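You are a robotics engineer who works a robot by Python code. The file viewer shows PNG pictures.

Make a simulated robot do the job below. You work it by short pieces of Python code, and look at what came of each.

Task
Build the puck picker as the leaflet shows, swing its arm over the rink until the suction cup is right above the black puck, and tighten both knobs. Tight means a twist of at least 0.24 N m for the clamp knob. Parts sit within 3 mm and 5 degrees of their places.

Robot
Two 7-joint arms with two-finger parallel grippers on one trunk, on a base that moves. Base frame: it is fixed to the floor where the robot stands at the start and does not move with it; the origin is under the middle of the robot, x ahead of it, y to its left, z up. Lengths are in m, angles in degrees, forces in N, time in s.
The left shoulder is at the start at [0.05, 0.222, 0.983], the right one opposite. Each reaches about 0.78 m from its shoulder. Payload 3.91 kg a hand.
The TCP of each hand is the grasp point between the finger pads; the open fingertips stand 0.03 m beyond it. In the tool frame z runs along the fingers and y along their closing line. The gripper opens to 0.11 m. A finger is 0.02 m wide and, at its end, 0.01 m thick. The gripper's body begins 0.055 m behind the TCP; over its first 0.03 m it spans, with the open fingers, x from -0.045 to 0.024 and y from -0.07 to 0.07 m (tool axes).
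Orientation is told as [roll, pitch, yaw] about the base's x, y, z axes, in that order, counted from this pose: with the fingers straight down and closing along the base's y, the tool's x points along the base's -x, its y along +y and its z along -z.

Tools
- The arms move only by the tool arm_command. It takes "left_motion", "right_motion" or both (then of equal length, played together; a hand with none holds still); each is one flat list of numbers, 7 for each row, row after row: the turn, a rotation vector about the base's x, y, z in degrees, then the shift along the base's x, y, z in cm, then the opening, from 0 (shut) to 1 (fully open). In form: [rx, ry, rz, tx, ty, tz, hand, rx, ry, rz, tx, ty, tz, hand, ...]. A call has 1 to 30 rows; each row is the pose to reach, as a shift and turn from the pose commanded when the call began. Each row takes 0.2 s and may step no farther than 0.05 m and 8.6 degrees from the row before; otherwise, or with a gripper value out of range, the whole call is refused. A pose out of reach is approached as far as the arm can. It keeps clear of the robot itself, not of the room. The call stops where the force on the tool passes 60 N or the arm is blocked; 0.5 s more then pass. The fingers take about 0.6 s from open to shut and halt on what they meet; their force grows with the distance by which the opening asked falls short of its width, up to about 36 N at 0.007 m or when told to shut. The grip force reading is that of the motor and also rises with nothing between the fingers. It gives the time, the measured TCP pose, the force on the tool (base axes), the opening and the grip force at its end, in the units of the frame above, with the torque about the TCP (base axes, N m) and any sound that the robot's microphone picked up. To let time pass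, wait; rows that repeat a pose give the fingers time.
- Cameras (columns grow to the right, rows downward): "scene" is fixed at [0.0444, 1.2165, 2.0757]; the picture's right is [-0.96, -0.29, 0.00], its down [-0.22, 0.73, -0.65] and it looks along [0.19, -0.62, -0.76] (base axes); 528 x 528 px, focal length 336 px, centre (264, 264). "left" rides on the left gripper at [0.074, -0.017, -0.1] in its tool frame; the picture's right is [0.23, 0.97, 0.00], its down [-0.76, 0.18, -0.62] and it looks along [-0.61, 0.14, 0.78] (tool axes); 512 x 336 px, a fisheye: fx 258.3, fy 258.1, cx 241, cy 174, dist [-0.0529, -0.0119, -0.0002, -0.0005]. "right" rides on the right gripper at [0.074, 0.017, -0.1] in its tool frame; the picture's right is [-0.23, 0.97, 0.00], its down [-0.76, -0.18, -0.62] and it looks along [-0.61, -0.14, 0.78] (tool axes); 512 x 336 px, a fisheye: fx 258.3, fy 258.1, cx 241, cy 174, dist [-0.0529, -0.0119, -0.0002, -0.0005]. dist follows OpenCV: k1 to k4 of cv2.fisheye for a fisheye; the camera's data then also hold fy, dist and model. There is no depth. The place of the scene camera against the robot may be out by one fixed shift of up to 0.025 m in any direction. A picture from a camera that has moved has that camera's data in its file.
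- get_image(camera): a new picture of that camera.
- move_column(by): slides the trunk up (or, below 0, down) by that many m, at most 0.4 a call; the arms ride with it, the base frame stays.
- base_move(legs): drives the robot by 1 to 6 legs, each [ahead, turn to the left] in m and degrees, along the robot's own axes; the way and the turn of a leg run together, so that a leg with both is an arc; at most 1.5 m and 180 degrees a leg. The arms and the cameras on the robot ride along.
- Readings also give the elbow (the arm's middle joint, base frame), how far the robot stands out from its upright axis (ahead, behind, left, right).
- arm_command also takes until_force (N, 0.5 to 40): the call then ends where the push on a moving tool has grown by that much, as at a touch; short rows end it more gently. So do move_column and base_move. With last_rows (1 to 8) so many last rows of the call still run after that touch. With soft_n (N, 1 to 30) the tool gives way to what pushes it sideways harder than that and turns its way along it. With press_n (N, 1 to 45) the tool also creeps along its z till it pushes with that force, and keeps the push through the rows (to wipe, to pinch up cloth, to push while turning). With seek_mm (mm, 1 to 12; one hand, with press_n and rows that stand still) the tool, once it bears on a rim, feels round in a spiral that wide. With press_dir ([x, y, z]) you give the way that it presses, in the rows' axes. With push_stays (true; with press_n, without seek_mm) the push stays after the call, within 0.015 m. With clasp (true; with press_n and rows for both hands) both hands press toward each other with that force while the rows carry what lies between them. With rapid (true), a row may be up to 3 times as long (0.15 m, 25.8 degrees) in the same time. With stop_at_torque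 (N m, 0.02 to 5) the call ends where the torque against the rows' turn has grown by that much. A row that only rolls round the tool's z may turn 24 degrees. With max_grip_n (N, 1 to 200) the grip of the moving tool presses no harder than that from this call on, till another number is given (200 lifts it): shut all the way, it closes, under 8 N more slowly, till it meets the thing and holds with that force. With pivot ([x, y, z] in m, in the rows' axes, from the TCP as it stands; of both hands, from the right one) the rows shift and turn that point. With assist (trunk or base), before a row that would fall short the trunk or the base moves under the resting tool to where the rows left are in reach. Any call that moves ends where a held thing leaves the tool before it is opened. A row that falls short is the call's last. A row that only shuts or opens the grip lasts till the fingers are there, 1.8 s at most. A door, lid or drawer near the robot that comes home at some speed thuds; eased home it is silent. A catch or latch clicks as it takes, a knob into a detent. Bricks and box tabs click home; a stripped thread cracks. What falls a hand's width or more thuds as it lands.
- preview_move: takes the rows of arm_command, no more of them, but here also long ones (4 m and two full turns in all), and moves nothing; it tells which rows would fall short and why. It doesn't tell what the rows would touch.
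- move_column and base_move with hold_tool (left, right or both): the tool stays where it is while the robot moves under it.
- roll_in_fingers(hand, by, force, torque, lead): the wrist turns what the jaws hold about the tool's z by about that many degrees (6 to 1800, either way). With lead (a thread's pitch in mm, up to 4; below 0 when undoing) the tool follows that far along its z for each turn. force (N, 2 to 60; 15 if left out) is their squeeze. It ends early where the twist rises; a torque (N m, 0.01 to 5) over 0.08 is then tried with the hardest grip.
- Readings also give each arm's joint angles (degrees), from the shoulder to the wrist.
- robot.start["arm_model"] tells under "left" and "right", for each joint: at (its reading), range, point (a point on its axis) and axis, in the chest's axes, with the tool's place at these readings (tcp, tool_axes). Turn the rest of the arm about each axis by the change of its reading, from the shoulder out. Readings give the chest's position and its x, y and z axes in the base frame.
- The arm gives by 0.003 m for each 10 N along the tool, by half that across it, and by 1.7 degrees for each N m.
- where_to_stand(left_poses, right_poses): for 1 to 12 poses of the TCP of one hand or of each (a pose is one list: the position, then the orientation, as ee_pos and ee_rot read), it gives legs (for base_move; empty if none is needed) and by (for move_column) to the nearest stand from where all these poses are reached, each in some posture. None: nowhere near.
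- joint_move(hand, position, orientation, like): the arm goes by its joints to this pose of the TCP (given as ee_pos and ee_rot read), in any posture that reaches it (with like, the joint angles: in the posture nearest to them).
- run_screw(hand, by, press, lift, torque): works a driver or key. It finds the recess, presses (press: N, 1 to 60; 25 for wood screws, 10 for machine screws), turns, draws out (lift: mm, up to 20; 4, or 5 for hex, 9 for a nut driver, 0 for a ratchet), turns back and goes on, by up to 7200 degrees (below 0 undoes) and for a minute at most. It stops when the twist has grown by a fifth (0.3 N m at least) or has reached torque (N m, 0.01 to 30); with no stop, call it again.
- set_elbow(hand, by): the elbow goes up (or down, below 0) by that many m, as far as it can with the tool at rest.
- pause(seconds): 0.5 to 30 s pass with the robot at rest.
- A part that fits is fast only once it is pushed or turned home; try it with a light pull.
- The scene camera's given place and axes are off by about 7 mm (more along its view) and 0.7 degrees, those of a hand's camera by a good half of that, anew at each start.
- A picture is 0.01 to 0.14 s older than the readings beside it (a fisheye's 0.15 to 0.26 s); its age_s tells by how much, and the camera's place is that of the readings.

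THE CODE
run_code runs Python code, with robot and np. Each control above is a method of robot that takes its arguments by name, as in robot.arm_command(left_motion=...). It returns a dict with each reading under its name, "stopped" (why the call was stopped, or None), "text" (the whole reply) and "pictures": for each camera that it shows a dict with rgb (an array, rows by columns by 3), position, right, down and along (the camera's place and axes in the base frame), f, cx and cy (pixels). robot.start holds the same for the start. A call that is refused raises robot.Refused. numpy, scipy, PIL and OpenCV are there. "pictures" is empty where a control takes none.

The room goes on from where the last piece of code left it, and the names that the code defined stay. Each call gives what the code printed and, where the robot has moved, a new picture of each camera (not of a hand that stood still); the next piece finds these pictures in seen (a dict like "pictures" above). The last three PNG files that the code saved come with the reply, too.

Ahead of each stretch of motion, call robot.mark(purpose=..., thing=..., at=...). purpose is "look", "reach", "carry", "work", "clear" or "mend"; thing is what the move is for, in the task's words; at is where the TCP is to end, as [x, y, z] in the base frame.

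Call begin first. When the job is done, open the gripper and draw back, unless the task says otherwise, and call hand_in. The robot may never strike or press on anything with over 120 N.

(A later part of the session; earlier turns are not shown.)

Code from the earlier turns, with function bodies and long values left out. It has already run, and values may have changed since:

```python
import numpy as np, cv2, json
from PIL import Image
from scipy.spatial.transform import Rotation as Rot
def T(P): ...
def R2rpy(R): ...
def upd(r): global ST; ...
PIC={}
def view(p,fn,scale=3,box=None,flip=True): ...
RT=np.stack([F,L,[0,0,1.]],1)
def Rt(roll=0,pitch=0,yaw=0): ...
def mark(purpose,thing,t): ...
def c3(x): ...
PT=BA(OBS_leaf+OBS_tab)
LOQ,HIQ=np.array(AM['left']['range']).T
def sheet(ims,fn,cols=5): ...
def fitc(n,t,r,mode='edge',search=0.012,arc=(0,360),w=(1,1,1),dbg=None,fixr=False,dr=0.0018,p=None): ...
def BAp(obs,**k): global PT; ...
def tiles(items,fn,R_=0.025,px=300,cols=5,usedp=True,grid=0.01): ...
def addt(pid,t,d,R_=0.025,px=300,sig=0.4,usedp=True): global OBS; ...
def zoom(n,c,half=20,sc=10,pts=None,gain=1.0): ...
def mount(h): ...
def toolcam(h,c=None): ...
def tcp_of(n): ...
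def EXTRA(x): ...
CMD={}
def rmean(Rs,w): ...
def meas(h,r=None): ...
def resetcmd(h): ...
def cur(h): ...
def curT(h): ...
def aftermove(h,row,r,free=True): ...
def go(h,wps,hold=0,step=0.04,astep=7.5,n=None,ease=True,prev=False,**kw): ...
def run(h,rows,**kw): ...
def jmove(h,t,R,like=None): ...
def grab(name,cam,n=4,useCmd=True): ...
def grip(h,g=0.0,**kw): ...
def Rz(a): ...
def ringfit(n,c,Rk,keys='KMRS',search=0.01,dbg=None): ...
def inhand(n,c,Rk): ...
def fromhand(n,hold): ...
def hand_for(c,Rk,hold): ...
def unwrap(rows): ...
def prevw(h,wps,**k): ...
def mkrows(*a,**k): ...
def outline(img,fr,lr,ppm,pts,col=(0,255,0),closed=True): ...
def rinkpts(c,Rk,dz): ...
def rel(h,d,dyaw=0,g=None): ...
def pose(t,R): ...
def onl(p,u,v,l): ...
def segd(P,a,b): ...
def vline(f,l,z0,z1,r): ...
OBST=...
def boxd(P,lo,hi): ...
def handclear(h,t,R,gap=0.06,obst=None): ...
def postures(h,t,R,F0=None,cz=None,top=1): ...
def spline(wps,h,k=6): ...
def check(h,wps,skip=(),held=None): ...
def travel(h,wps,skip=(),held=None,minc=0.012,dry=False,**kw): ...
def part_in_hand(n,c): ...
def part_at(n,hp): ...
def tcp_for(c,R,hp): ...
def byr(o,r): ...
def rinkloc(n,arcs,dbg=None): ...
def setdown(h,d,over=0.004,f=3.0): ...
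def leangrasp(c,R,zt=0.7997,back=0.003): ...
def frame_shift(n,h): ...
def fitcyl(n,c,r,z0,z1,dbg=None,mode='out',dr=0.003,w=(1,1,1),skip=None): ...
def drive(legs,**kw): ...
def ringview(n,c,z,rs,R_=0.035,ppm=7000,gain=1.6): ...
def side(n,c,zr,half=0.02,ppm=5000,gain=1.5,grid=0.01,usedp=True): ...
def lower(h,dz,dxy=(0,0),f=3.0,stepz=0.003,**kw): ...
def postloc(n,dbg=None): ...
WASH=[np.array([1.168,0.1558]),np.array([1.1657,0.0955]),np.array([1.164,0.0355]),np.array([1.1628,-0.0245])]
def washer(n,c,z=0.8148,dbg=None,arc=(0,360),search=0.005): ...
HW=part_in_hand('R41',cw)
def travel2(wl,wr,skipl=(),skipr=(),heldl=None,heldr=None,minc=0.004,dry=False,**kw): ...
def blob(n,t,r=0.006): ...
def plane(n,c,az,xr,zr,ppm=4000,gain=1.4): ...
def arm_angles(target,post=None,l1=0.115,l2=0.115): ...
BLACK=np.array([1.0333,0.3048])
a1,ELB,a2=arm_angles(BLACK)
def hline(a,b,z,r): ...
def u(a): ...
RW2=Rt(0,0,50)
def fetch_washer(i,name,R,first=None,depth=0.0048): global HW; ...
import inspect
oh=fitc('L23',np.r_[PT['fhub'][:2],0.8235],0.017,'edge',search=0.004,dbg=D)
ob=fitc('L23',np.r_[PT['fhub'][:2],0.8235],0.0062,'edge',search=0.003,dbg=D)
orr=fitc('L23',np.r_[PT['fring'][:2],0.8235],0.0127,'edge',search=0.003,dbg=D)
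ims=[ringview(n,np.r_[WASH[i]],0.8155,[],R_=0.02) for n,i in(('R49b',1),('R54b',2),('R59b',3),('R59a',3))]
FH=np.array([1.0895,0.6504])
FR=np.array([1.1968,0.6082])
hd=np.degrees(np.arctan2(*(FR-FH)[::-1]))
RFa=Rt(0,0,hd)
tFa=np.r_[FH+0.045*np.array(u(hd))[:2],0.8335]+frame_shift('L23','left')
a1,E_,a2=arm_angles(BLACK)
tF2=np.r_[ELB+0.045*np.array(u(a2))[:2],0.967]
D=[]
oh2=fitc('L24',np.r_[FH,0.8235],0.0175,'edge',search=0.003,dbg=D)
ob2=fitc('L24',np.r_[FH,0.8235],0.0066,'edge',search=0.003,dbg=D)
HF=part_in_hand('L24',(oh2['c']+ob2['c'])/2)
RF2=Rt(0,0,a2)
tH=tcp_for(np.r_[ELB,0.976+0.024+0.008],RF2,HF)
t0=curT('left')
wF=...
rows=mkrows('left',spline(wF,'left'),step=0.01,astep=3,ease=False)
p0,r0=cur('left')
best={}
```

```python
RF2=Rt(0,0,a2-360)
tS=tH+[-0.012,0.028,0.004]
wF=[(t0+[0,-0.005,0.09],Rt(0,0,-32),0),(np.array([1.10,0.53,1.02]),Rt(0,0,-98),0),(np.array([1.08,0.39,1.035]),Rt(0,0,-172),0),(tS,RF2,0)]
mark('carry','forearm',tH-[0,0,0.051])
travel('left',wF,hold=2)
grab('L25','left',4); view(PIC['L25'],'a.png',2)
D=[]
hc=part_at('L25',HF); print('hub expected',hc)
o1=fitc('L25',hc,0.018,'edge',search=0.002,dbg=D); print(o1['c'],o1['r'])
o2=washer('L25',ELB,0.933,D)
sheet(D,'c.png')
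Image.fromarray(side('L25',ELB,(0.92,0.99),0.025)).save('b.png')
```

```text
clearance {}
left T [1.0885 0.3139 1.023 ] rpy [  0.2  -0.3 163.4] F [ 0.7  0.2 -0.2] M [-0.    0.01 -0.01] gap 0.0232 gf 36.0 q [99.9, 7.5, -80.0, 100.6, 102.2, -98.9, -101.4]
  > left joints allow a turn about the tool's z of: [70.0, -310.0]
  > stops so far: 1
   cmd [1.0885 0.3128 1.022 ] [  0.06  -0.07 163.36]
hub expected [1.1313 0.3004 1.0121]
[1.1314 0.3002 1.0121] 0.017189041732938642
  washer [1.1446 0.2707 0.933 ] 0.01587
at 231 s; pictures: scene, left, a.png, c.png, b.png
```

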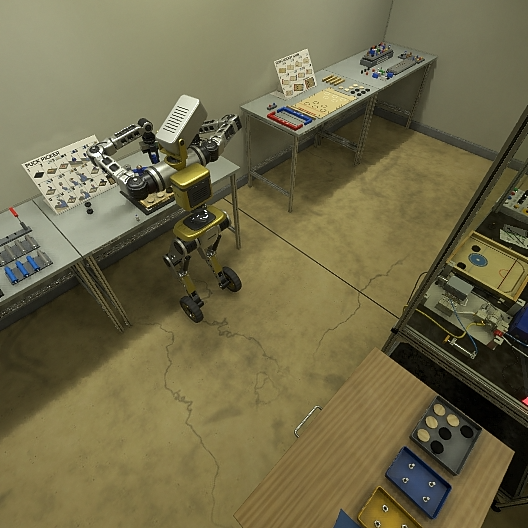

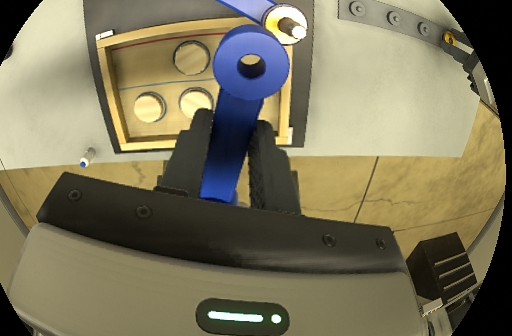

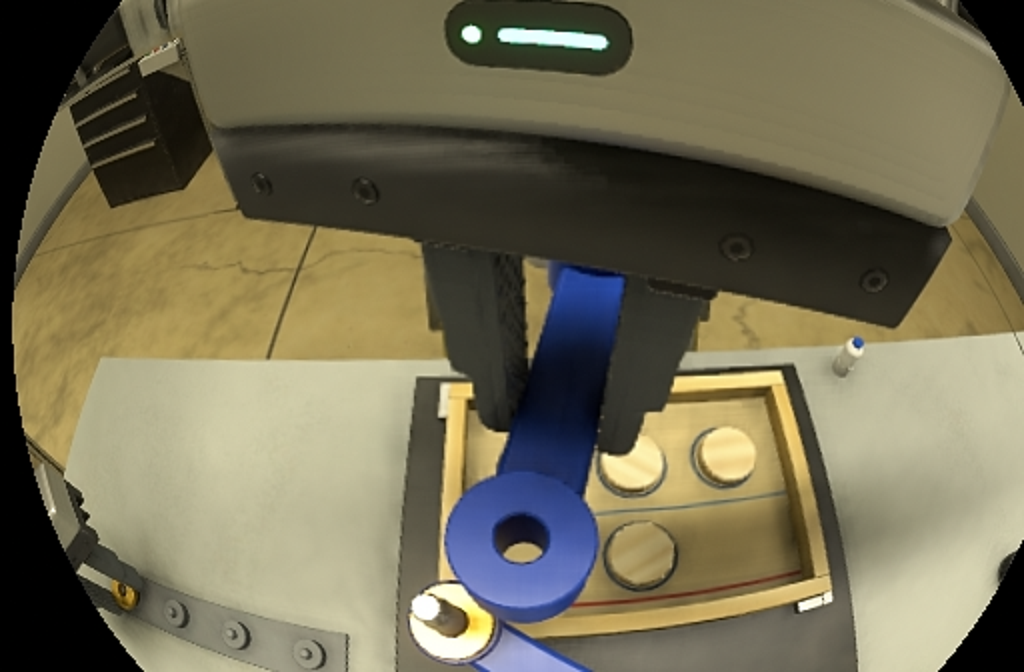

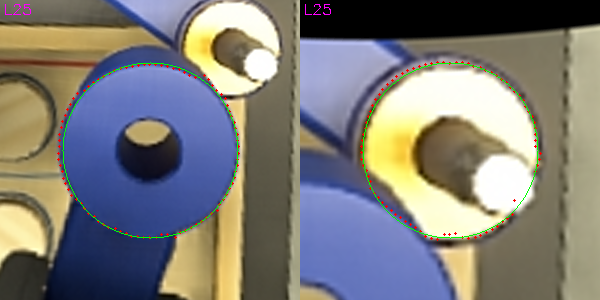

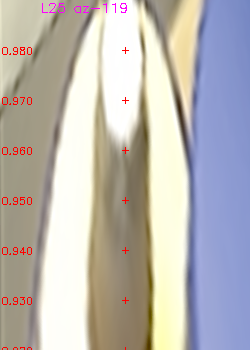

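```python
D=[]
o3=fitc('L25',np.r_[1.1446,0.2707,0.976],0.004,'in',search=0.003,dbg=D,w=(0,0,1),dr=0.001); print(o3['c'],o3['r'],o3['cam'])
o4=fitc('L25',hc,0.0065,'out',search=0.001,dbg=D,w=(0,0,1),arc=(90,270)); print(o4['c'],o4['r'])
sheet(D,'c.png')
print(PIC['L25']['tcp'],frame_shift('L25','left'))
```

```text
[1.1437 0.2707 0.976 ] 0.004126148303813887 [1.1618 0.3042 1.1267]
[1.1318 0.3004 1.0121] 0.006493331811792146
[1.0884 0.3132 1.0221] [ 0.0001 -0.0004 -0.0002]
at 231 s; pictures: c.png
```

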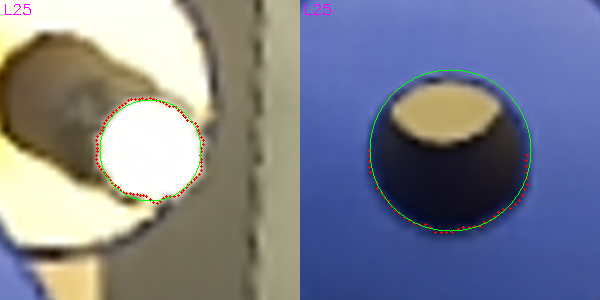

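```python
d=np.array([1.1441-1.1316,0.2707-0.3003,-0.007])
tH2=curT('left')+d
go('left',[(tH2+[0,0.002,0.003],None,None),(tH2,None,None)],n=3,hold=1)
r=lower('left',0.052,f=5)
print(r['stopped']); 
grab('L26','left',3); view(PIC['L26'],'a.png',2); print(part_at('L26',HF))
```

```text
left T [1.1008 0.2826 1.0153] rpy [  0.2  -0.3 163.5] F [-0.5 -0.  -0.5] M [ 0.01 -0.   -0.01] gap 0.0232 gf 36.4 q [99.3, 1.9, -81.2, 93.1, 100.2, -98.3, -103.6]
  > left joints allow a turn about the tool's z of: [70.0, -310.0]
  > stops so far: 1
   cmd [1.1008 0.2831 1.0149] [  0.09  -0.11 163.37]
STOPPED: stopped in row 13 (left hand): the force on the tool changed by as much as was asked; the commanded pose now lies on the row's line, as far along as the tool got
left T [1.1015 0.2823 0.9853] rpy [  0.2   0.1 163.4] F [ 0.5 -0.5  0.6] M [ 0.04 -0.05  0.  ] gap 0.0232 gf 35.4 q [96.2, 2.4, -83.6, 95.0, 96.8, -95.8, -103.0]
  > left joints allow a turn about the tool's z of: [70.0, -280.0]
  > stops so far: 1
  > stopped in row 13 (left hand): the force on the tool changed by as much as was asked; the commanded pose now lies on the row's line, as far along as the tool got
   cmd [1.1007 0.283  0.984 ] [  0.22   0.1  163.42]
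stopped in row 13 (left hand): the force on the tool changed by as much as was asked; the commanded pose now lies on the row's line, as far along as the tool got
[1.1437 0.2702 0.9742]
at 235 s; pictures: scene, left, a.png
```

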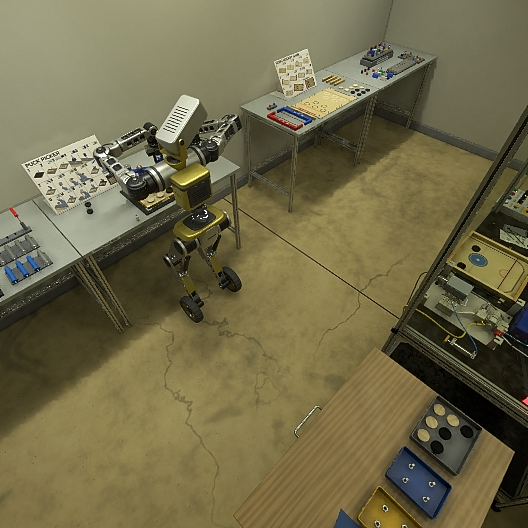

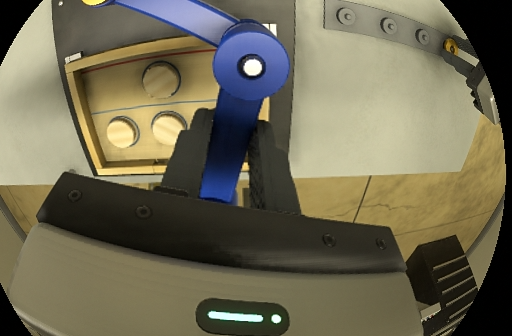

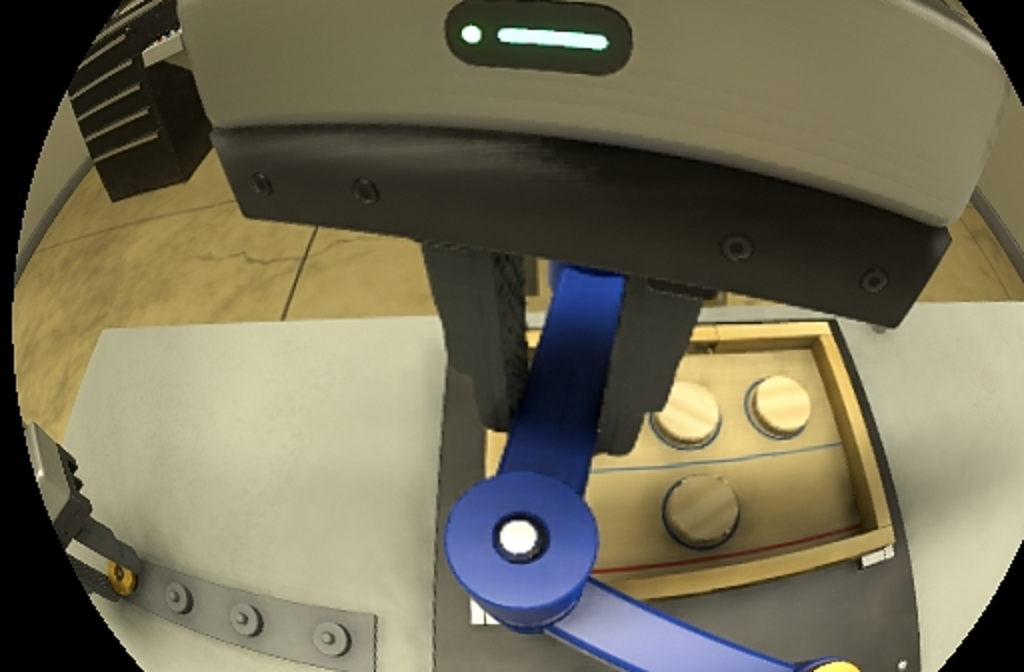

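```python
D=[]
hc=part_at('L26',HF)
o1=fitc('L26',hc,0.0172,'edge',search=0.001,dbg=D); print(o1['c'],o1['r'])
o4=fitc('L26',hc,0.0065,'out',search=0.0005,dbg=D,w=(-1,0,1),dr=0.001); print(o4['c'],o4['r'])
o3=fitc('L26',np.r_[hc[:2],0.976],0.004,'in',search=0.002,dbg=D,w=(1,0,0),dr=0.001); print(o3['c'],o3['r'],o3['cam'])
sheet(D,'c.png')
print(r['text'])
```

```text
[1.1435 0.2704 0.9742] 0.016956323718017675
[1.1438 0.2704 0.9742] 0.005972130290014361
[1.1438 0.2698 0.976 ] 0.00404346786018223 [1.1735 0.2742 1.0889]
time_s: 235.0
left_ee_pos: [1.1096, -0.2485, 0.9853]
left_ee_rot: [0.2, 0.1, 136.4]
left_force: [0.2, -0.7, 0.6]
left_moment: [0.01, -0.06, 0.0]
left_finger_gap: 0.0232
left_finger_force: 35.4
left_joint angles: [96.2, 2.4, -83.6, 95.0, 96.8, -95.8, -103.0]
left_elbow: [1.2398, 0.0107, 1.1435]
right_ee_pos: [1.0255, -0.5498, 0.8412]
right_ee_rot: [-0.2, -0.2, 23.1]
right_force: [-0.6, -0.5, -0.3]
right_moment: [0.03, 0.0, 0.03]
right_finger_gap: 0.0297
right_finger_force: 35.9
right_joint angles: [98.6, 71.0, -115.2, 100.9, 89.5, -72.6, -21.1]
right_elbow: [0.7482, -0.54, 1.1185]
left joints allow a turn about the tool's z of: [70.0, -280.0]
trunk travel left (down, up): [-0.35, 0.132]
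robot x, y, heading: [0.8323, -0.0215, -26.9]
stands out: [0.472, 0.293, 0.293, 0.563]
chest position: [0.8317, -0.0218, 1.1077]
chest axes: [[0.8885, -0.4589, 0.0], [0.4589, 0.8885, 0.0], [0.0, 0.0, 1.0]]
stops so far: 1
stopped in row 13 (left hand): the force on the tool changed by as much as was asked; the commanded pose now lies on the row's line, as far along as the tool got
at 235 s; pictures: c.png
```

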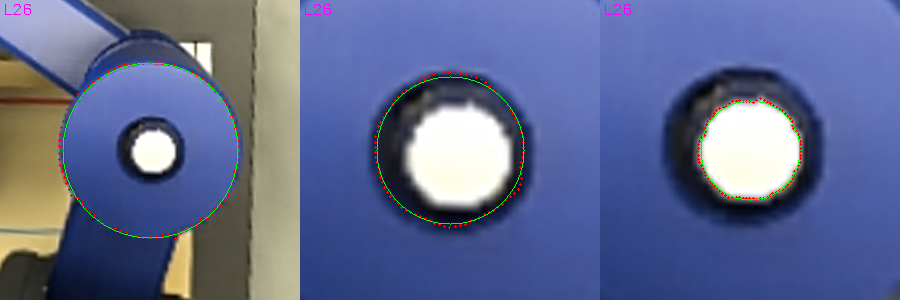

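```python
r=lower('left',0.021,dxy=(0,-0.0004),f=6)
grab('L27','left',3); view(PIC['L27'],'a.png',2); print(part_at('L27',HF))
```

```text
STOPPED: stopped in row 4 (left hand): the force on the tool changed by as much as was asked; the commanded pose now lies on the row's line, as far along as the tool got
left T [1.0999 0.2812 0.983 ] rpy [  0.   -0.3 163.5] F [0.6 0.5 1.1] M [ 0.03 -0.03 -0.02] gap 0.0232 gf 36.7 q [96.0, 2.0, -83.7, 94.3, 96.8, -96.1, -103.3]
  > left joints allow a turn about the tool's z of: [70.0, -280.0]
  > stops so far: 1
  > stopped in row 4 (left hand): the force on the tool changed by as much as was asked; the commanded pose now lies on the row's line, as far along as the tool got
   cmd [1.1005 0.2819 0.9826] [ -0.06  -0.27 163.49]
[1.1435 0.2694 0.9726]
at 236 s; pictures: scene, a.png
```

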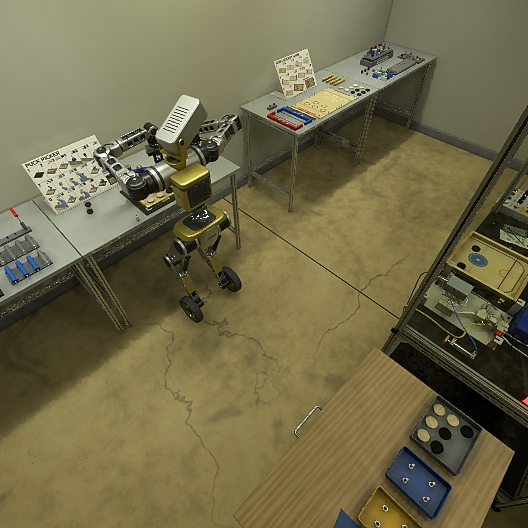

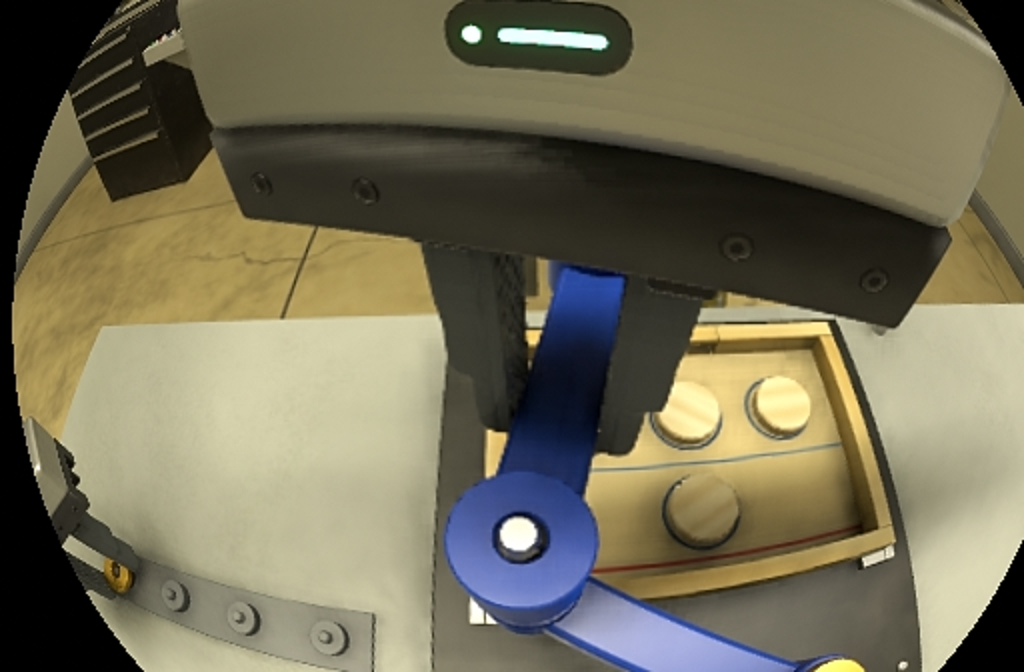

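```python
ims=[side(n,c,(0.915,0.99),0.02,ppm=6000,gain=1.8) for n,c in (('R58',(1.1440,0.2706)),('R57',(1.1440,0.2718)),('R56',(1.1440,0.2718)),('R55',(1.1435,0.2718)),('L22',(1.1435,0.2718)),('L23',(1.1435,0.2718)))]
sheet(ims,'b.png',6)
D=[]
for n in('L26','L27'):
    hc=part_at(n,HF)
    o1=fitc(n,hc,0.0172,'edge',search=0.001); print(o1['c'],o1['r'])
    o3=fitc(n,np.r_[hc[:2],0.976],0.004,'in',search=0.002,w=(1,0,0),dr=0.001); print(o3['c'],o3['r'],o3['cam'])
    D.append(ringview(n,o1['c'],hc[2],[0.0062],R_=0.01,ppm=20000,gain=2.2))
sheet(D,'c.png')
```

```text
[1.1435 0.2704 0.9742] 0.016956323718017675
[1.1438 0.2698 0.976 ] 0.00404346786018223 [1.1735 0.2742 1.0889]
[1.1433 0.2695 0.9726] 0.01696302136767499
[1.1433 0.269  0.976 ] 0.004060891586884312 [1.1738 0.2728 1.0873]
at 236 s; pictures: b.png, c.png
```

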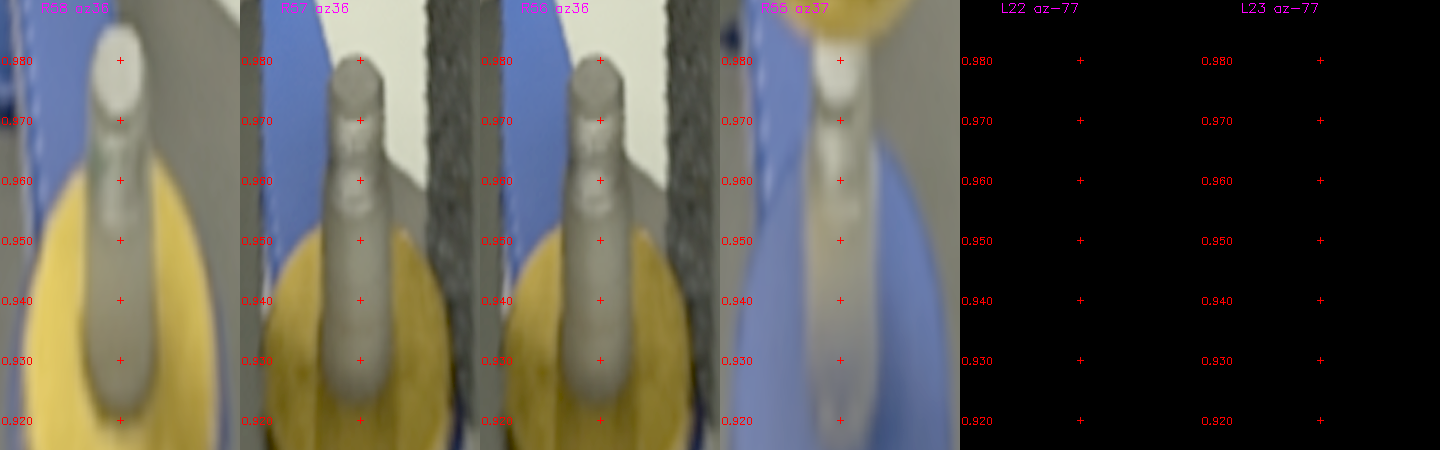

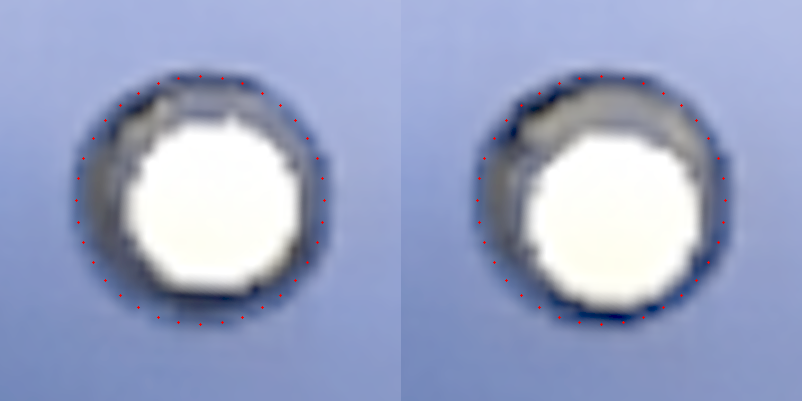

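```python
def about(h,piv,dR,d=(0,0,0)):
    t=curT(h); piv=np.array(piv); return (piv+dR@(t-piv)+np.array(d), RT@dR@RT.T@CMD[h][1], None)
def Rtab(rx,ry,rz=0): return Rot.from_rotvec([rx,ry,rz],degrees=True).as_matrix()
piv=np.r_[1.1435,0.2697,0.952]
r=go('left',[about('left',piv,Rtab(0.6,0),(0,0,-0.003))],n=2,hold=3)
grab('L28','left',3); hc=part_at('L28',HF); print(hc)
o1=fitc('L28',hc,0.0172,'edge',search=0.001); print(o1['c'],o1['r'])
o3=fitc('L28',np.r_[hc[:2],0.976],0.004,'in',search=0.002,w=(1,0,0),dr=0.001); print(o3['c'],o3['r'],o3['cam'])
Image.fromarray(ringview('L28',o1['c'],hc[2],[0.0062],R_=0.01,ppm=20000,gain=2.2)).save('c.png')
```

```text
left T [1.1016 0.2824 0.9816] rpy [ -0.4  -0.3 163.5] F [ 0.8 -0.4  3.8] M [ 0.01 -0.09 -0.01] gap 0.0232 gf 35.9 q [95.9, 1.8, -84.0, 94.4, 96.5, -96.1, -103.0]
  > left joints allow a turn about the tool's z of: [70.0, -280.0]
  > stops so far: 1
   cmd [1.1008 0.2822 0.9799] [ -0.48  -0.27 163.43]
[1.144  0.2699 0.9702]
[1.1439 0.2701 0.9702] 0.01695239988504387
[1.1443 0.2696 0.976 ] 0.004004998223167301 [1.1741 0.2725 1.085 ]
at 237 s; pictures: scene, c.png
```

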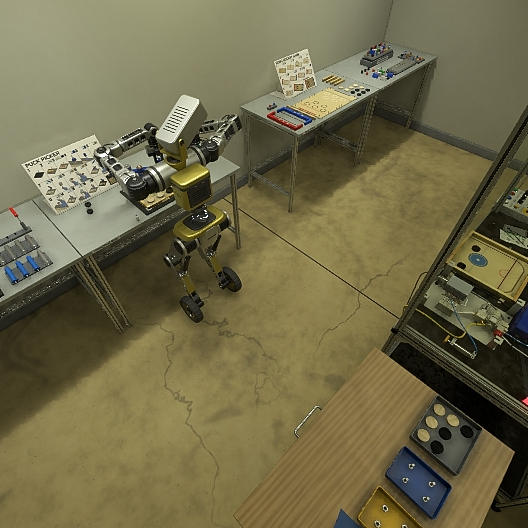

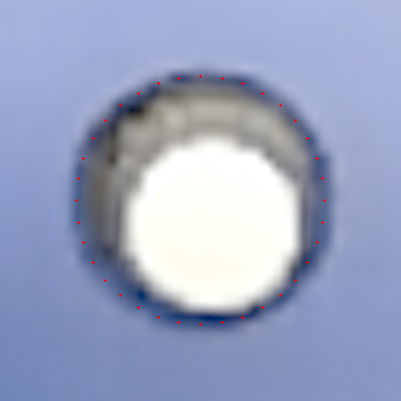

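```python
piv=np.r_[1.1439,0.2700,0.951]
w1=about('left',piv,Rtab(0.9,1.0),(0,0,0.001))
w2=(w1[0]+np.array([-0.0001,0.0002,-0.019]),w1[1],None)
go('left',[w1],n=1)
r=go('left',[w2],n=7,ease=False,until_force=8)
grab('L29','left',3); hc=part_at('L29',HF); print(hc); view(PIC['L29'],'a.png',2)
```

```text
left T [1.1015 0.2823 0.9823] rpy [ -1.2  -1.5 163.6] F [ 0.6  0.9 -0.1] M [ 0.09 -0.04  0.08] gap 0.0232 gf 36.1 q [96.0, 1.0, -84.2, 92.8, 97.4, -97.3, -103.6]
  > left joints allow a turn about the tool's z of: [60.0, -310.0]
  > stops so far: 1
   cmd [1.1013 0.2819 0.9816] [ -1.1   -1.48 163.47]
STOPPED: stopped in row 7 (left hand): the force on the tool changed by as much as was asked; the commanded pose now lies on the row's line, as far along as the tool got
left T [1.1004 0.2816 0.9713] rpy [ -1.2  -1.2 163.8] F [0.3 0.  0.8] M [0.01 0.03 0.07] gap 0.0232 gf 36.1 q [94.8, 1.2, -85.0, 93.4, 96.0, -96.3, -103.1]
  > left joints allow a turn about the tool's z of: [60.0, -280.0]
  > stops so far: 1
  > stopped in row 7 (left hand): the force on the tool changed by as much as was asked; the commanded pose now lies on the row's line, as far along as the tool got
   cmd [1.1008 0.282  0.9704] [ -1.2   -1.22 163.81]
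[1.1437 0.2698 0.9596]
at 240 s; pictures: scene, left, a.png
```

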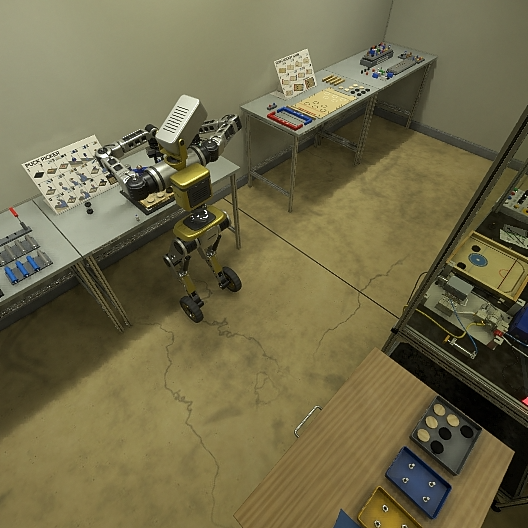

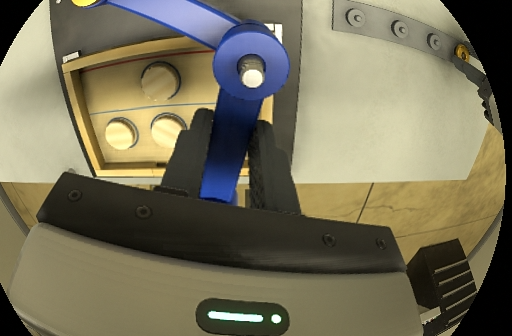

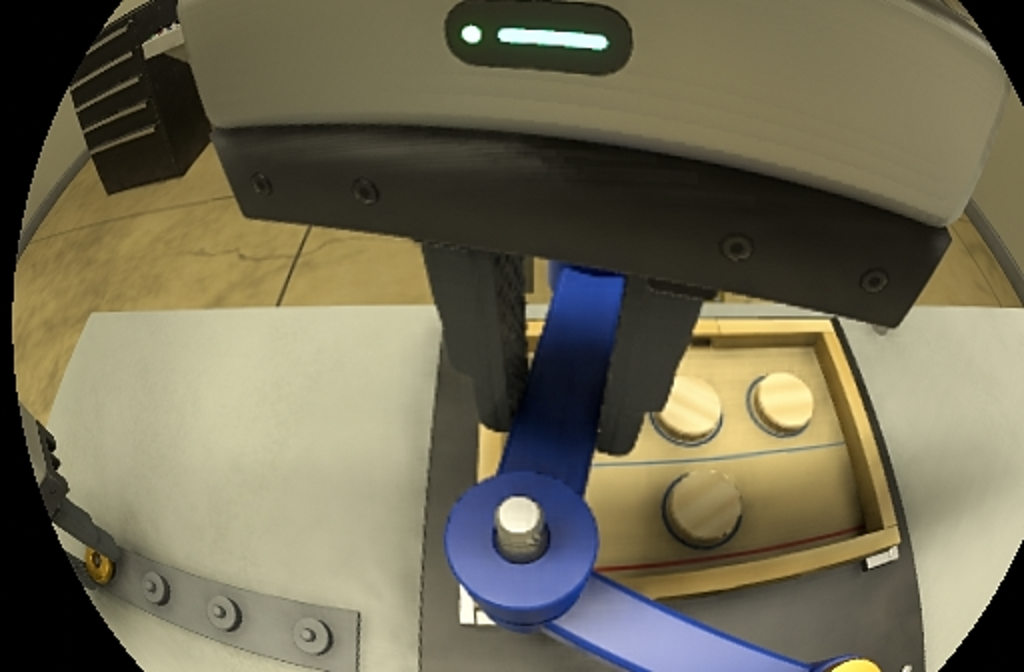

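```python
def studoff(n):
    hc=part_at(n,HF)
    o1=fitc(n,hc,0.0172,'edge',search=0.001)
    o3=fitc(n,np.r_[hc[:2],0.976],0.004,'in',search=0.002,w=(1,0,0),dr=0.001); 
    A=RT.T@PIC[n]['R']; cam=o3['cam']; v=o3['c']-cam; ax=-A[:,2]
    M_=np.c_[v,-ax]; s=np.linalg.lstsq(M_,o1['c']-cam,rcond=None)[0]
    print(n,'hub',o1['c'],o1['r'].round(5),'stud',o3['c'],o3['r'].round(5),'protrusion by parallax',s[1].round(4),'by radius',(byr(o3,0.00403)[2]-o1['c'][2]).round(4))
studoff('L29')
piv=np.r_[1.1437,0.2698,0.945]
r=go('left',[about('left',piv,Rtab(-0.3,0.0,-0.2),(0,0,-0.0035))],n=2,hold=3)
grab('L30','left',3); studoff('L30')
```

```text
L29 hub [1.1435 0.27   0.9596] 0.01702 stud [1.1431 0.2697 0.976 ] 0.00398 protrusion by parallax 0.0182 by radius 0.015
left T [1.1007 0.2823 0.9688] rpy [ -1.   -1.  163.4] F [2.  1.9 8.8] M [ 0.15 -0.12  0.09] gap 0.0232 gf 36.3 q [94.6, 1.3, -84.9, 93.5, 95.8, -96.1, -103.5]
  > left joints allow a turn about the tool's z of: [60.0, -280.0]
  > stops so far: 1
   cmd [1.1011 0.2822 0.9676] [ -0.96  -1.1  163.53]
L30 hub [1.144  0.2699 0.9575] 0.01699 stud [1.1441 0.2695 0.976 ] 0.0039 protrusion by parallax 0.0186 by radius 0.0154
at 241 s; pictures: scene
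```

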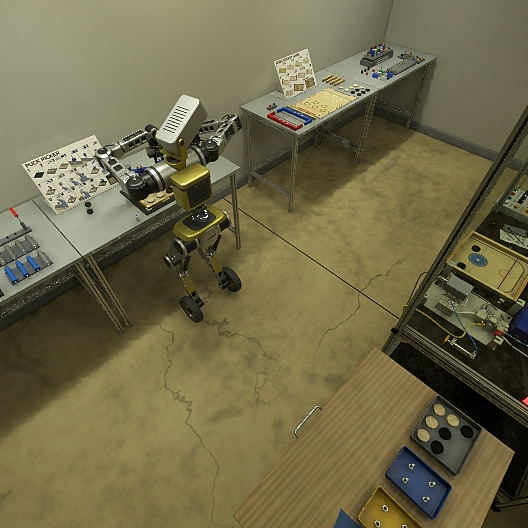

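```python
obs=[]
ims=[]
for n in('R58','R57','L25','R55','R50'):
    ims.append(side(n,(0.953,0.57),(0.79,0.87),0.025,ppm=5000))
sheet(ims,'b.png',5)
print(LOQ,HIQ)
print(T(ST['chest position']))
cap=np.array([0.953,0.57,0.865])
for cz in(1.107,1.17,1.235):
  for F0 in(0.751,0.69):
    for yaw,pit in((0,0),(0,20),(0,-20),(-90,0),(-90,20),(-90,-20),(-180,0),(-180,20),(-180,-20),(90,0)):
        R=Rt(0,pit,yaw); p=postures('left',cap,R,F0,cz)
        if p: print(cz,F0,yaw,pit,(RT.T@R)[:,2].round(2),p['margin'],p['n'],p['q'],p['elbow'])
```

```text
[ -66.  -23. -147.    2. -164. -115. -172.] [170. 147. 147. 144. 164. 115. 172.]
[0.7507 0.3584 1.1078]
1.107 0.751 0 20 [-0.34 -0.   -0.94] 1 12 [34, 60, -47, 143, 88, -110, 77] [0.91, 0.83, 0.98]
1.107 0.751 -180 -20 [-0.34 -0.   -0.94] 1 12 [34, 60, -47, 143, 88, -110, -103] [0.91, 0.83, 0.98]
1.107 0.69 0 20 [-0.34 -0.   -0.94] 14 12 [67, 61, -79, 130, 95, -97, 69] [0.89, 0.83, 1.05]
1.107 0.69 -90 20 [-0.    0.34 -0.94] 3 12 [72, 50, -89, 141, 74, -111, 1] [0.94, 0.79, 1.04]
1.107 0.69 -90 -20 [ 0.   -0.34 -0.94] 2 13 [-1, 43, 0, 142, 72, -111, -41] [0.76, 0.78, 0.89]
1.107 0.69 -180 -20 [-0.34 -0.   -0.94] 14 12 [67, 61, -79, 130, 95, -97, -111] [0.89, 0.83, 1.05]
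1.17 0.751 0 20 [-0.34 -0.   -0.94] 7 13 [24, 58, -50, 137, 73, -105, 69] [0.88, 0.82, 1.02]
1.17 0.751 -180 -20 [-0.34 -0.   -0.94] 7 13 [24, 58, -50, 137, 73, -105, -111] [0.88, 0.82, 1.02]
1.17 0.69 0 0 [ 0.  0. -1.] 5 15 [9, 48, -31, 139, 49, -110, 58] [0.79, 0.79, 0.97]
1.17 0.69 0 20 [-0.34 -0.   -0.94] 19 14 [57, 59, -80, 125, 84, -93, 66] [0.89, 0.82, 1.08]
1.17 0.69 -90 0 [ 0.  0. -1.] 5 15 [9, 48, -31, 139, 49, -110, -32] [0.79, 0.79, 0.97]
1.17 0.69 -90 20 [-0.    0.34 -0.94] 8 12 [67, 49, -99, 136, 61, -103, 0] [0.94, 0.79, 1.09]
1.17 0.69 -90 -20 [ 0.   -0.34 -0.94] 7 17 [-11, 36, -1, 137, 58, -105, -54] [0.72, 0.76, 0.93]
1.17 0.69 -180 0 [ 0.  0. -1.] 5 15 [9, 48, -31, 139, 49, -110, -122] [0.79, 0.79, 0.97]
1.17 0.69 -180 -20 [-0.34 -0.   -0.94] 19 14 [57, 59, -80, 125, 84, -93, -114] [0.89, 0.82, 1.08]
1.17 0.69 90 0 [ 0.  0. -1.] 5 11 [9, 48, -31, 139, 49, -110, 148] [0.79, 0.79, 0.97]
1.235 0.751 0 0 [ 0.  0. -1.] 3 29 [-27, 14, -8, 141, 9, -112, 17] [0.69, 0.65, 0.97]
1.235 0.751 0 20 [-0.34 -0.   -0.94] 15 16 [17, 55, -54, 129, 62, -99, 62] [0.87, 0.82, 1.06]
1.235 0.751 -90 0 [ 0.  0. -1.] 3 29 [-27, 14, -8, 141, 9, -112, -73] [0.69, 0.65, 0.97]
1.235 0.751 -90 20 [-0.    0.34 -0.94] 8 19 [44, 49, -96, 136, 40, -105, 2] [0.95, 0.79, 1.08]
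1.235 0.751 -90 -20 [ 0.   -0.34 -0.94] 7 23 [-30, 11, 9, 137, 36, -106, -81] [0.67, 0.64, 0.97]
1.235 0.751 -180 0 [ 0.  0. -1.] 3 26 [-27, 14, -8, 141, 9, -112, -163] [0.69, 0.65, 0.97]
1.235 0.751 -180 -20 [-0.34 -0.   -0.94] 15 16 [17, 55, -54, 129, 62, -99, -118] [0.87, 0.82, 1.06]
1.235 0.751 90 0 [ 0.  0. -1.] 3 25 [-27, 14, -8, 141, 9, -112, 107] [0.69, 0.65, 0.97]
1.235 0.69 0 0 [ 0.  0. -1.] 13 24 [2, 46, -34, 131, 39, -100, 52] [0.77, 0.79, 1.02]
1.235 0.69 0 20 [-0.34 -0.   -0.94] 26 17 [48, 56, -81, 118, 75, -87, 62] [0.88, 0.81, 1.11]
1.235 0.69 0 -20 [ 0.34  0.   -0.94] 5 29 [-30, 0, -2, 139, -2, -89, 2] [0.61, 0.58, 0.97]
1.235 0.69 -90 0 [ 0.  0. -1.] 13 24 [2, 46, -34, 131, 39, -100, -38] [0.77, 0.79, 1.02]
1.235 0.69 -90 20 [-0.    0.34 -0.94] 17 19 [63, 46, -107, 127, 52, -95, 0] [0.94, 0.78, 1.13]
1.235 0.69 -90 -20 [ 0.   -0.34 -0.94] 16 23 [-17, 30, -3, 128, 48, -98, -65] [0.69, 0.73, 0.98]
1.235 0.69 -180 0 [ 0.  0. -1.] 13 24 [2, 46, -34, 131, 39, -100, -128] [0.77, 0.79, 1.02]
1.235 0.69 -180 20 [ 0.34  0.   -0.94] 5 25 [-29, 13, -8, 139, 2, -89, -164] [0.62, 0.65, 0.97]
1.235 0.69 -180 -20 [-0.34 -0.   -0.94] 26 17 [48, 56, -81, 118, 75, -87, -118] [0.88, 0.81, 1.11]
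1.235 0.69 90 0 [ 0.  0. -1.] 13 19 [2, 46, -34, 131, 39, -100, 142] [0.77, 0.79, 1.02]
at 241 s; pictures: b.png
```

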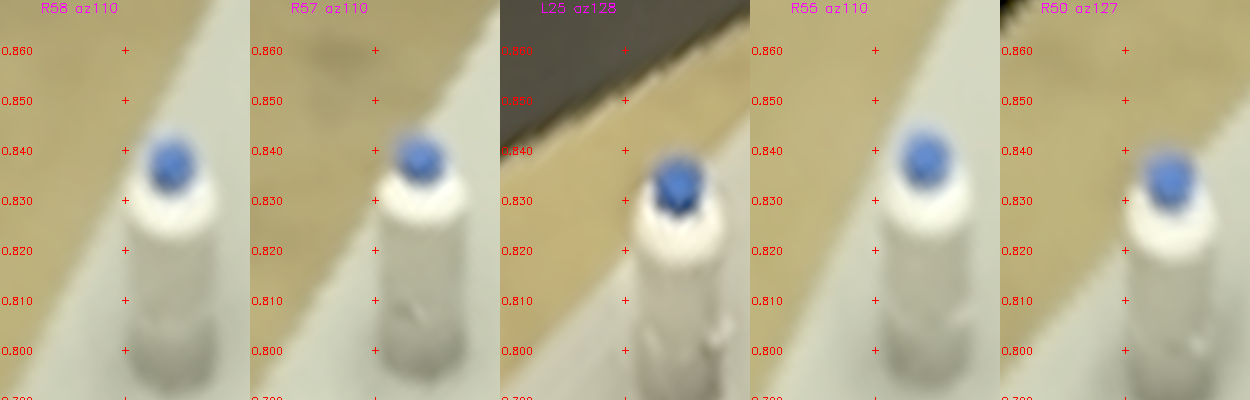

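```python
t0=curT('left'); R0=CMD['left'][1]
RCap=Rt(0,-25,-180); tWait=np.array([1.01,0.575,0.96])
print(postures('left',tWait,RCap))
mark('clear','forearm',tWait)
go('left',[(t0+[0,0,0.002],None,0.4)],n=1,hold=1)
wl=[(t0+[0,0,0.075],Rt(0,0,-196.5),0.4),(np.array([1.05,0.45,1.03]),Rt(0,-12,-187),0.4),(tWait,RCap,0.4)]
travel('left',wl,hold=2,skip=('uarm',))
grab('L31','left',3); view(PIC['L31'],'a.png',2)
```

```text
{'margin': 15, 'n': 10, 'q': [95, 63, -90, 129, 120, -100, -111], 'elbow': [0.96, 0.84, 1.12], 'fore': {'quill': 0.616, 'post': 0.265, 'bush': 0.582, 'stack': 0.294, 'uarm': 0.265, 'epin': 0.307, 'cwt': 0.248}}
left T [1.1009 0.2816 0.9685] rpy [  1.7  -2.3 163.1] F [ 0.2 -0.1 -0.9] M [ 0.   -0.03  0.03] gap 0.044 gf 0.1 q [94.4, 1.4, -84.9, 93.7, 95.8, -95.9, -103.7]
  > left joints allow a turn about the tool's z of: [60.0, -280.0]
  > stops so far: 1
   cmd [1.101  0.282  0.9691] [ 2.56 -1.16 47.09]
clearance {'epin': ('fing', -0.002, [1.1, 0.28, 1.0])}
Traceback (most recent call last):
  File "code135", line 7, in <module>
    travel('left',wl,hold=2,skip=('uarm',))
    ~~~~~~^^^^^^^^^^^^^^^^^^^^^^^^^^^^^^^^^
  File "code51", line 33, in travel
    if check(h,w,skip,held)<minc and not dry: raise SystemExit_('clearance')
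                                              ^^^^^^^^^^^^^^^^^^^^^^^^^^^^^^
SystemExit_: clearance
at 242 s; pictures: scene, left
```

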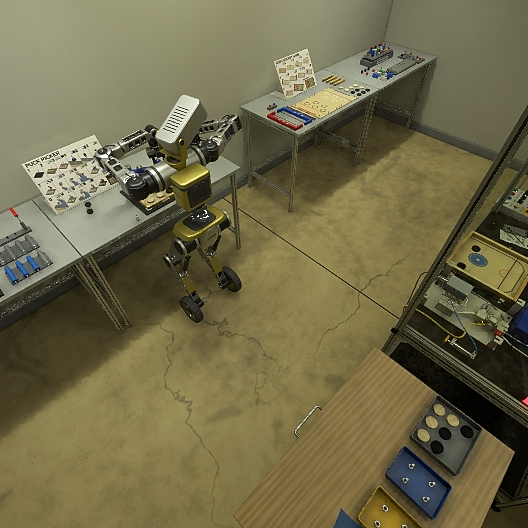

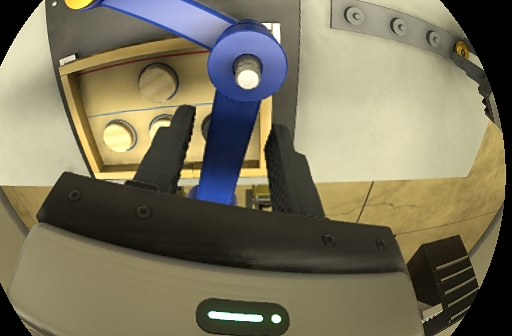

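```python
R0=np.diag([-1.,1.,-1.])
resetcmd('left'); print(curT('left'),R2rpy(RT.T@CMD['left'][1]),R2rpy(RT.T@CMD['right'][1]),R2rpy(RT.T@RW2),R2rpy(RT.T@RF2))
t0=curT('left')
RCap=Rt(0,-25,-180); tWait=np.array([1.01,0.575,0.96])
print(postures('left',tWait,RCap))
wl=[(t0+[0,0,0.085],Rt(0,0,-196.5),0.4),(np.array([1.05,0.45,1.035]),Rt(0,-12,-187),0.4),(tWait,RCap,0.4)]
travel('left',wl,hold=2,skip=('uarm',))
grab('L31','left',3); view(PIC['L31'],'a.png',2)
```

```text
[1.1008 0.2813 0.9681] [ -0.7268  -1.2787 163.1197] [-0.0491 -0.0418 50.0438] [ 0.  0. 50.] [  0.       0.     163.3565]
{'margin': 15, 'n': 11, 'q': [104, 62, -100, 129, 119, -97, -112], 'elbow': [0.96, 0.83, 1.14], 'fore': {'quill': 0.611, 'post': 0.262, 'bush': 0.578, 'stack': 0.291, 'uarm': 0.262, 'epin': 0.302, 'cwt': 0.245}}
clearance {'epin': ('fing', 0.032, [1.1, 0.28, 0.98])}
left T [1.0089 0.575  0.9615] rpy [  -0.1  -25.1 -179.9] F [-0.1 -0.7  0.3] M [-0.03 -0.01 -0.01] gap 0.044 gf 0.1 q [90.5, 62.0, -85.2, 129.1, 117.1, -103.1, -108.9]
  > left joints allow a turn about the tool's z of: [60.0, -290.0]
  > stops so far: 1
   cmd [1.0095 0.5751 0.96  ] [  -0.09  -25.05 -179.95]
at 244 s; pictures: scene, left, a.png
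```

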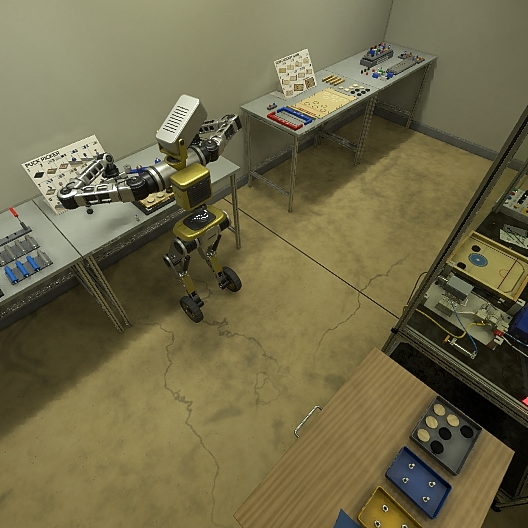

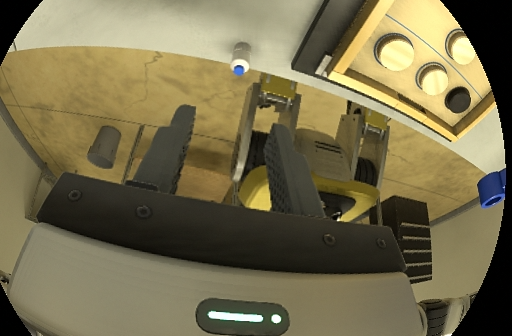

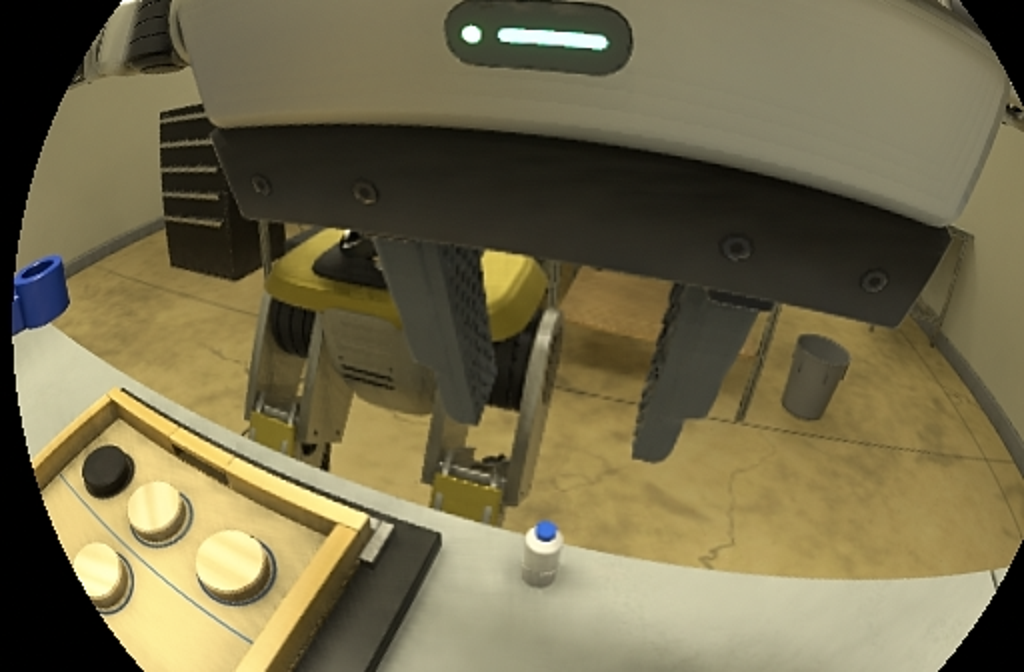

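```python
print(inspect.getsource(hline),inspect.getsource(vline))
ELB=np.array([1.1438,0.2700]); RING=ELB+0.115*np.array(u(163.4))[:2]
OBST['farm']=np.array([np.r_[ELB+(RING-ELB)*s,0.940,0.018] for s in np.linspace(0,1,20)])
tHw=tcp_for(np.r_[ELB,0.989],RW2,HW); t0=curT('right'); print(tHw)
mark('carry','washer',tHw-[0,0,0.026])
tSw=tHw+np.r_[-0.006*np.array(u(50))[:2],0.012]
travel('right',[(t0+[0,0,0.07],RW2,0),(np.array([1.145,0.16,1.025]),RW2,0),(tHw+[0,0,0.008],RW2,0)],held=(0.016,0.033),minc=0.004,hold=2)
grab('R60','right',4); view(PIC['R60'],'a.png',2)
wc=part_at('R60',HW); print(wc)
D=[]; o=washer('R60',wc,wc[2],D,arc=[(0,100),(185,275)],search=0.002)
o1=fitc('R60',np.r_[ELB,0.957],0.018,'edge',search=0.003,dbg=D,arc=(200,330)); print(o1['c'],o1['r'])
sheet(D,'c.png')
Image.fromarray(side('R60',ELB,(0.89,1.0),0.03,ppm=6000,gain=1.8)).save('b.png')
```

```text
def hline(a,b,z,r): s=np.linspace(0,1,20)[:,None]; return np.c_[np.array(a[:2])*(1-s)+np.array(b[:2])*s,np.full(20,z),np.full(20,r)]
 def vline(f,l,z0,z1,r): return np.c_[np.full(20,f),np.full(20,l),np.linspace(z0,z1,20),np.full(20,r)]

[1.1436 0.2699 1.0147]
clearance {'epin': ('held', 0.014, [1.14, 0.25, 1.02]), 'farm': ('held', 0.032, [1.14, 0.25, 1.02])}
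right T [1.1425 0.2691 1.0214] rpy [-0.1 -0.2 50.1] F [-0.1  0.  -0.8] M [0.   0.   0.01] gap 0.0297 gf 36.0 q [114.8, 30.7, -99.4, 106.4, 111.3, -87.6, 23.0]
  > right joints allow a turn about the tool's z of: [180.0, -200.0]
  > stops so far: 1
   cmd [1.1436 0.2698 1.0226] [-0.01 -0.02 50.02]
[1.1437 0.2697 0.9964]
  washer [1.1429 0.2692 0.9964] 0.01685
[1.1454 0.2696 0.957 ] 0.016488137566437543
at 247 s; pictures: scene, right, a.png, c.png, b.png
```

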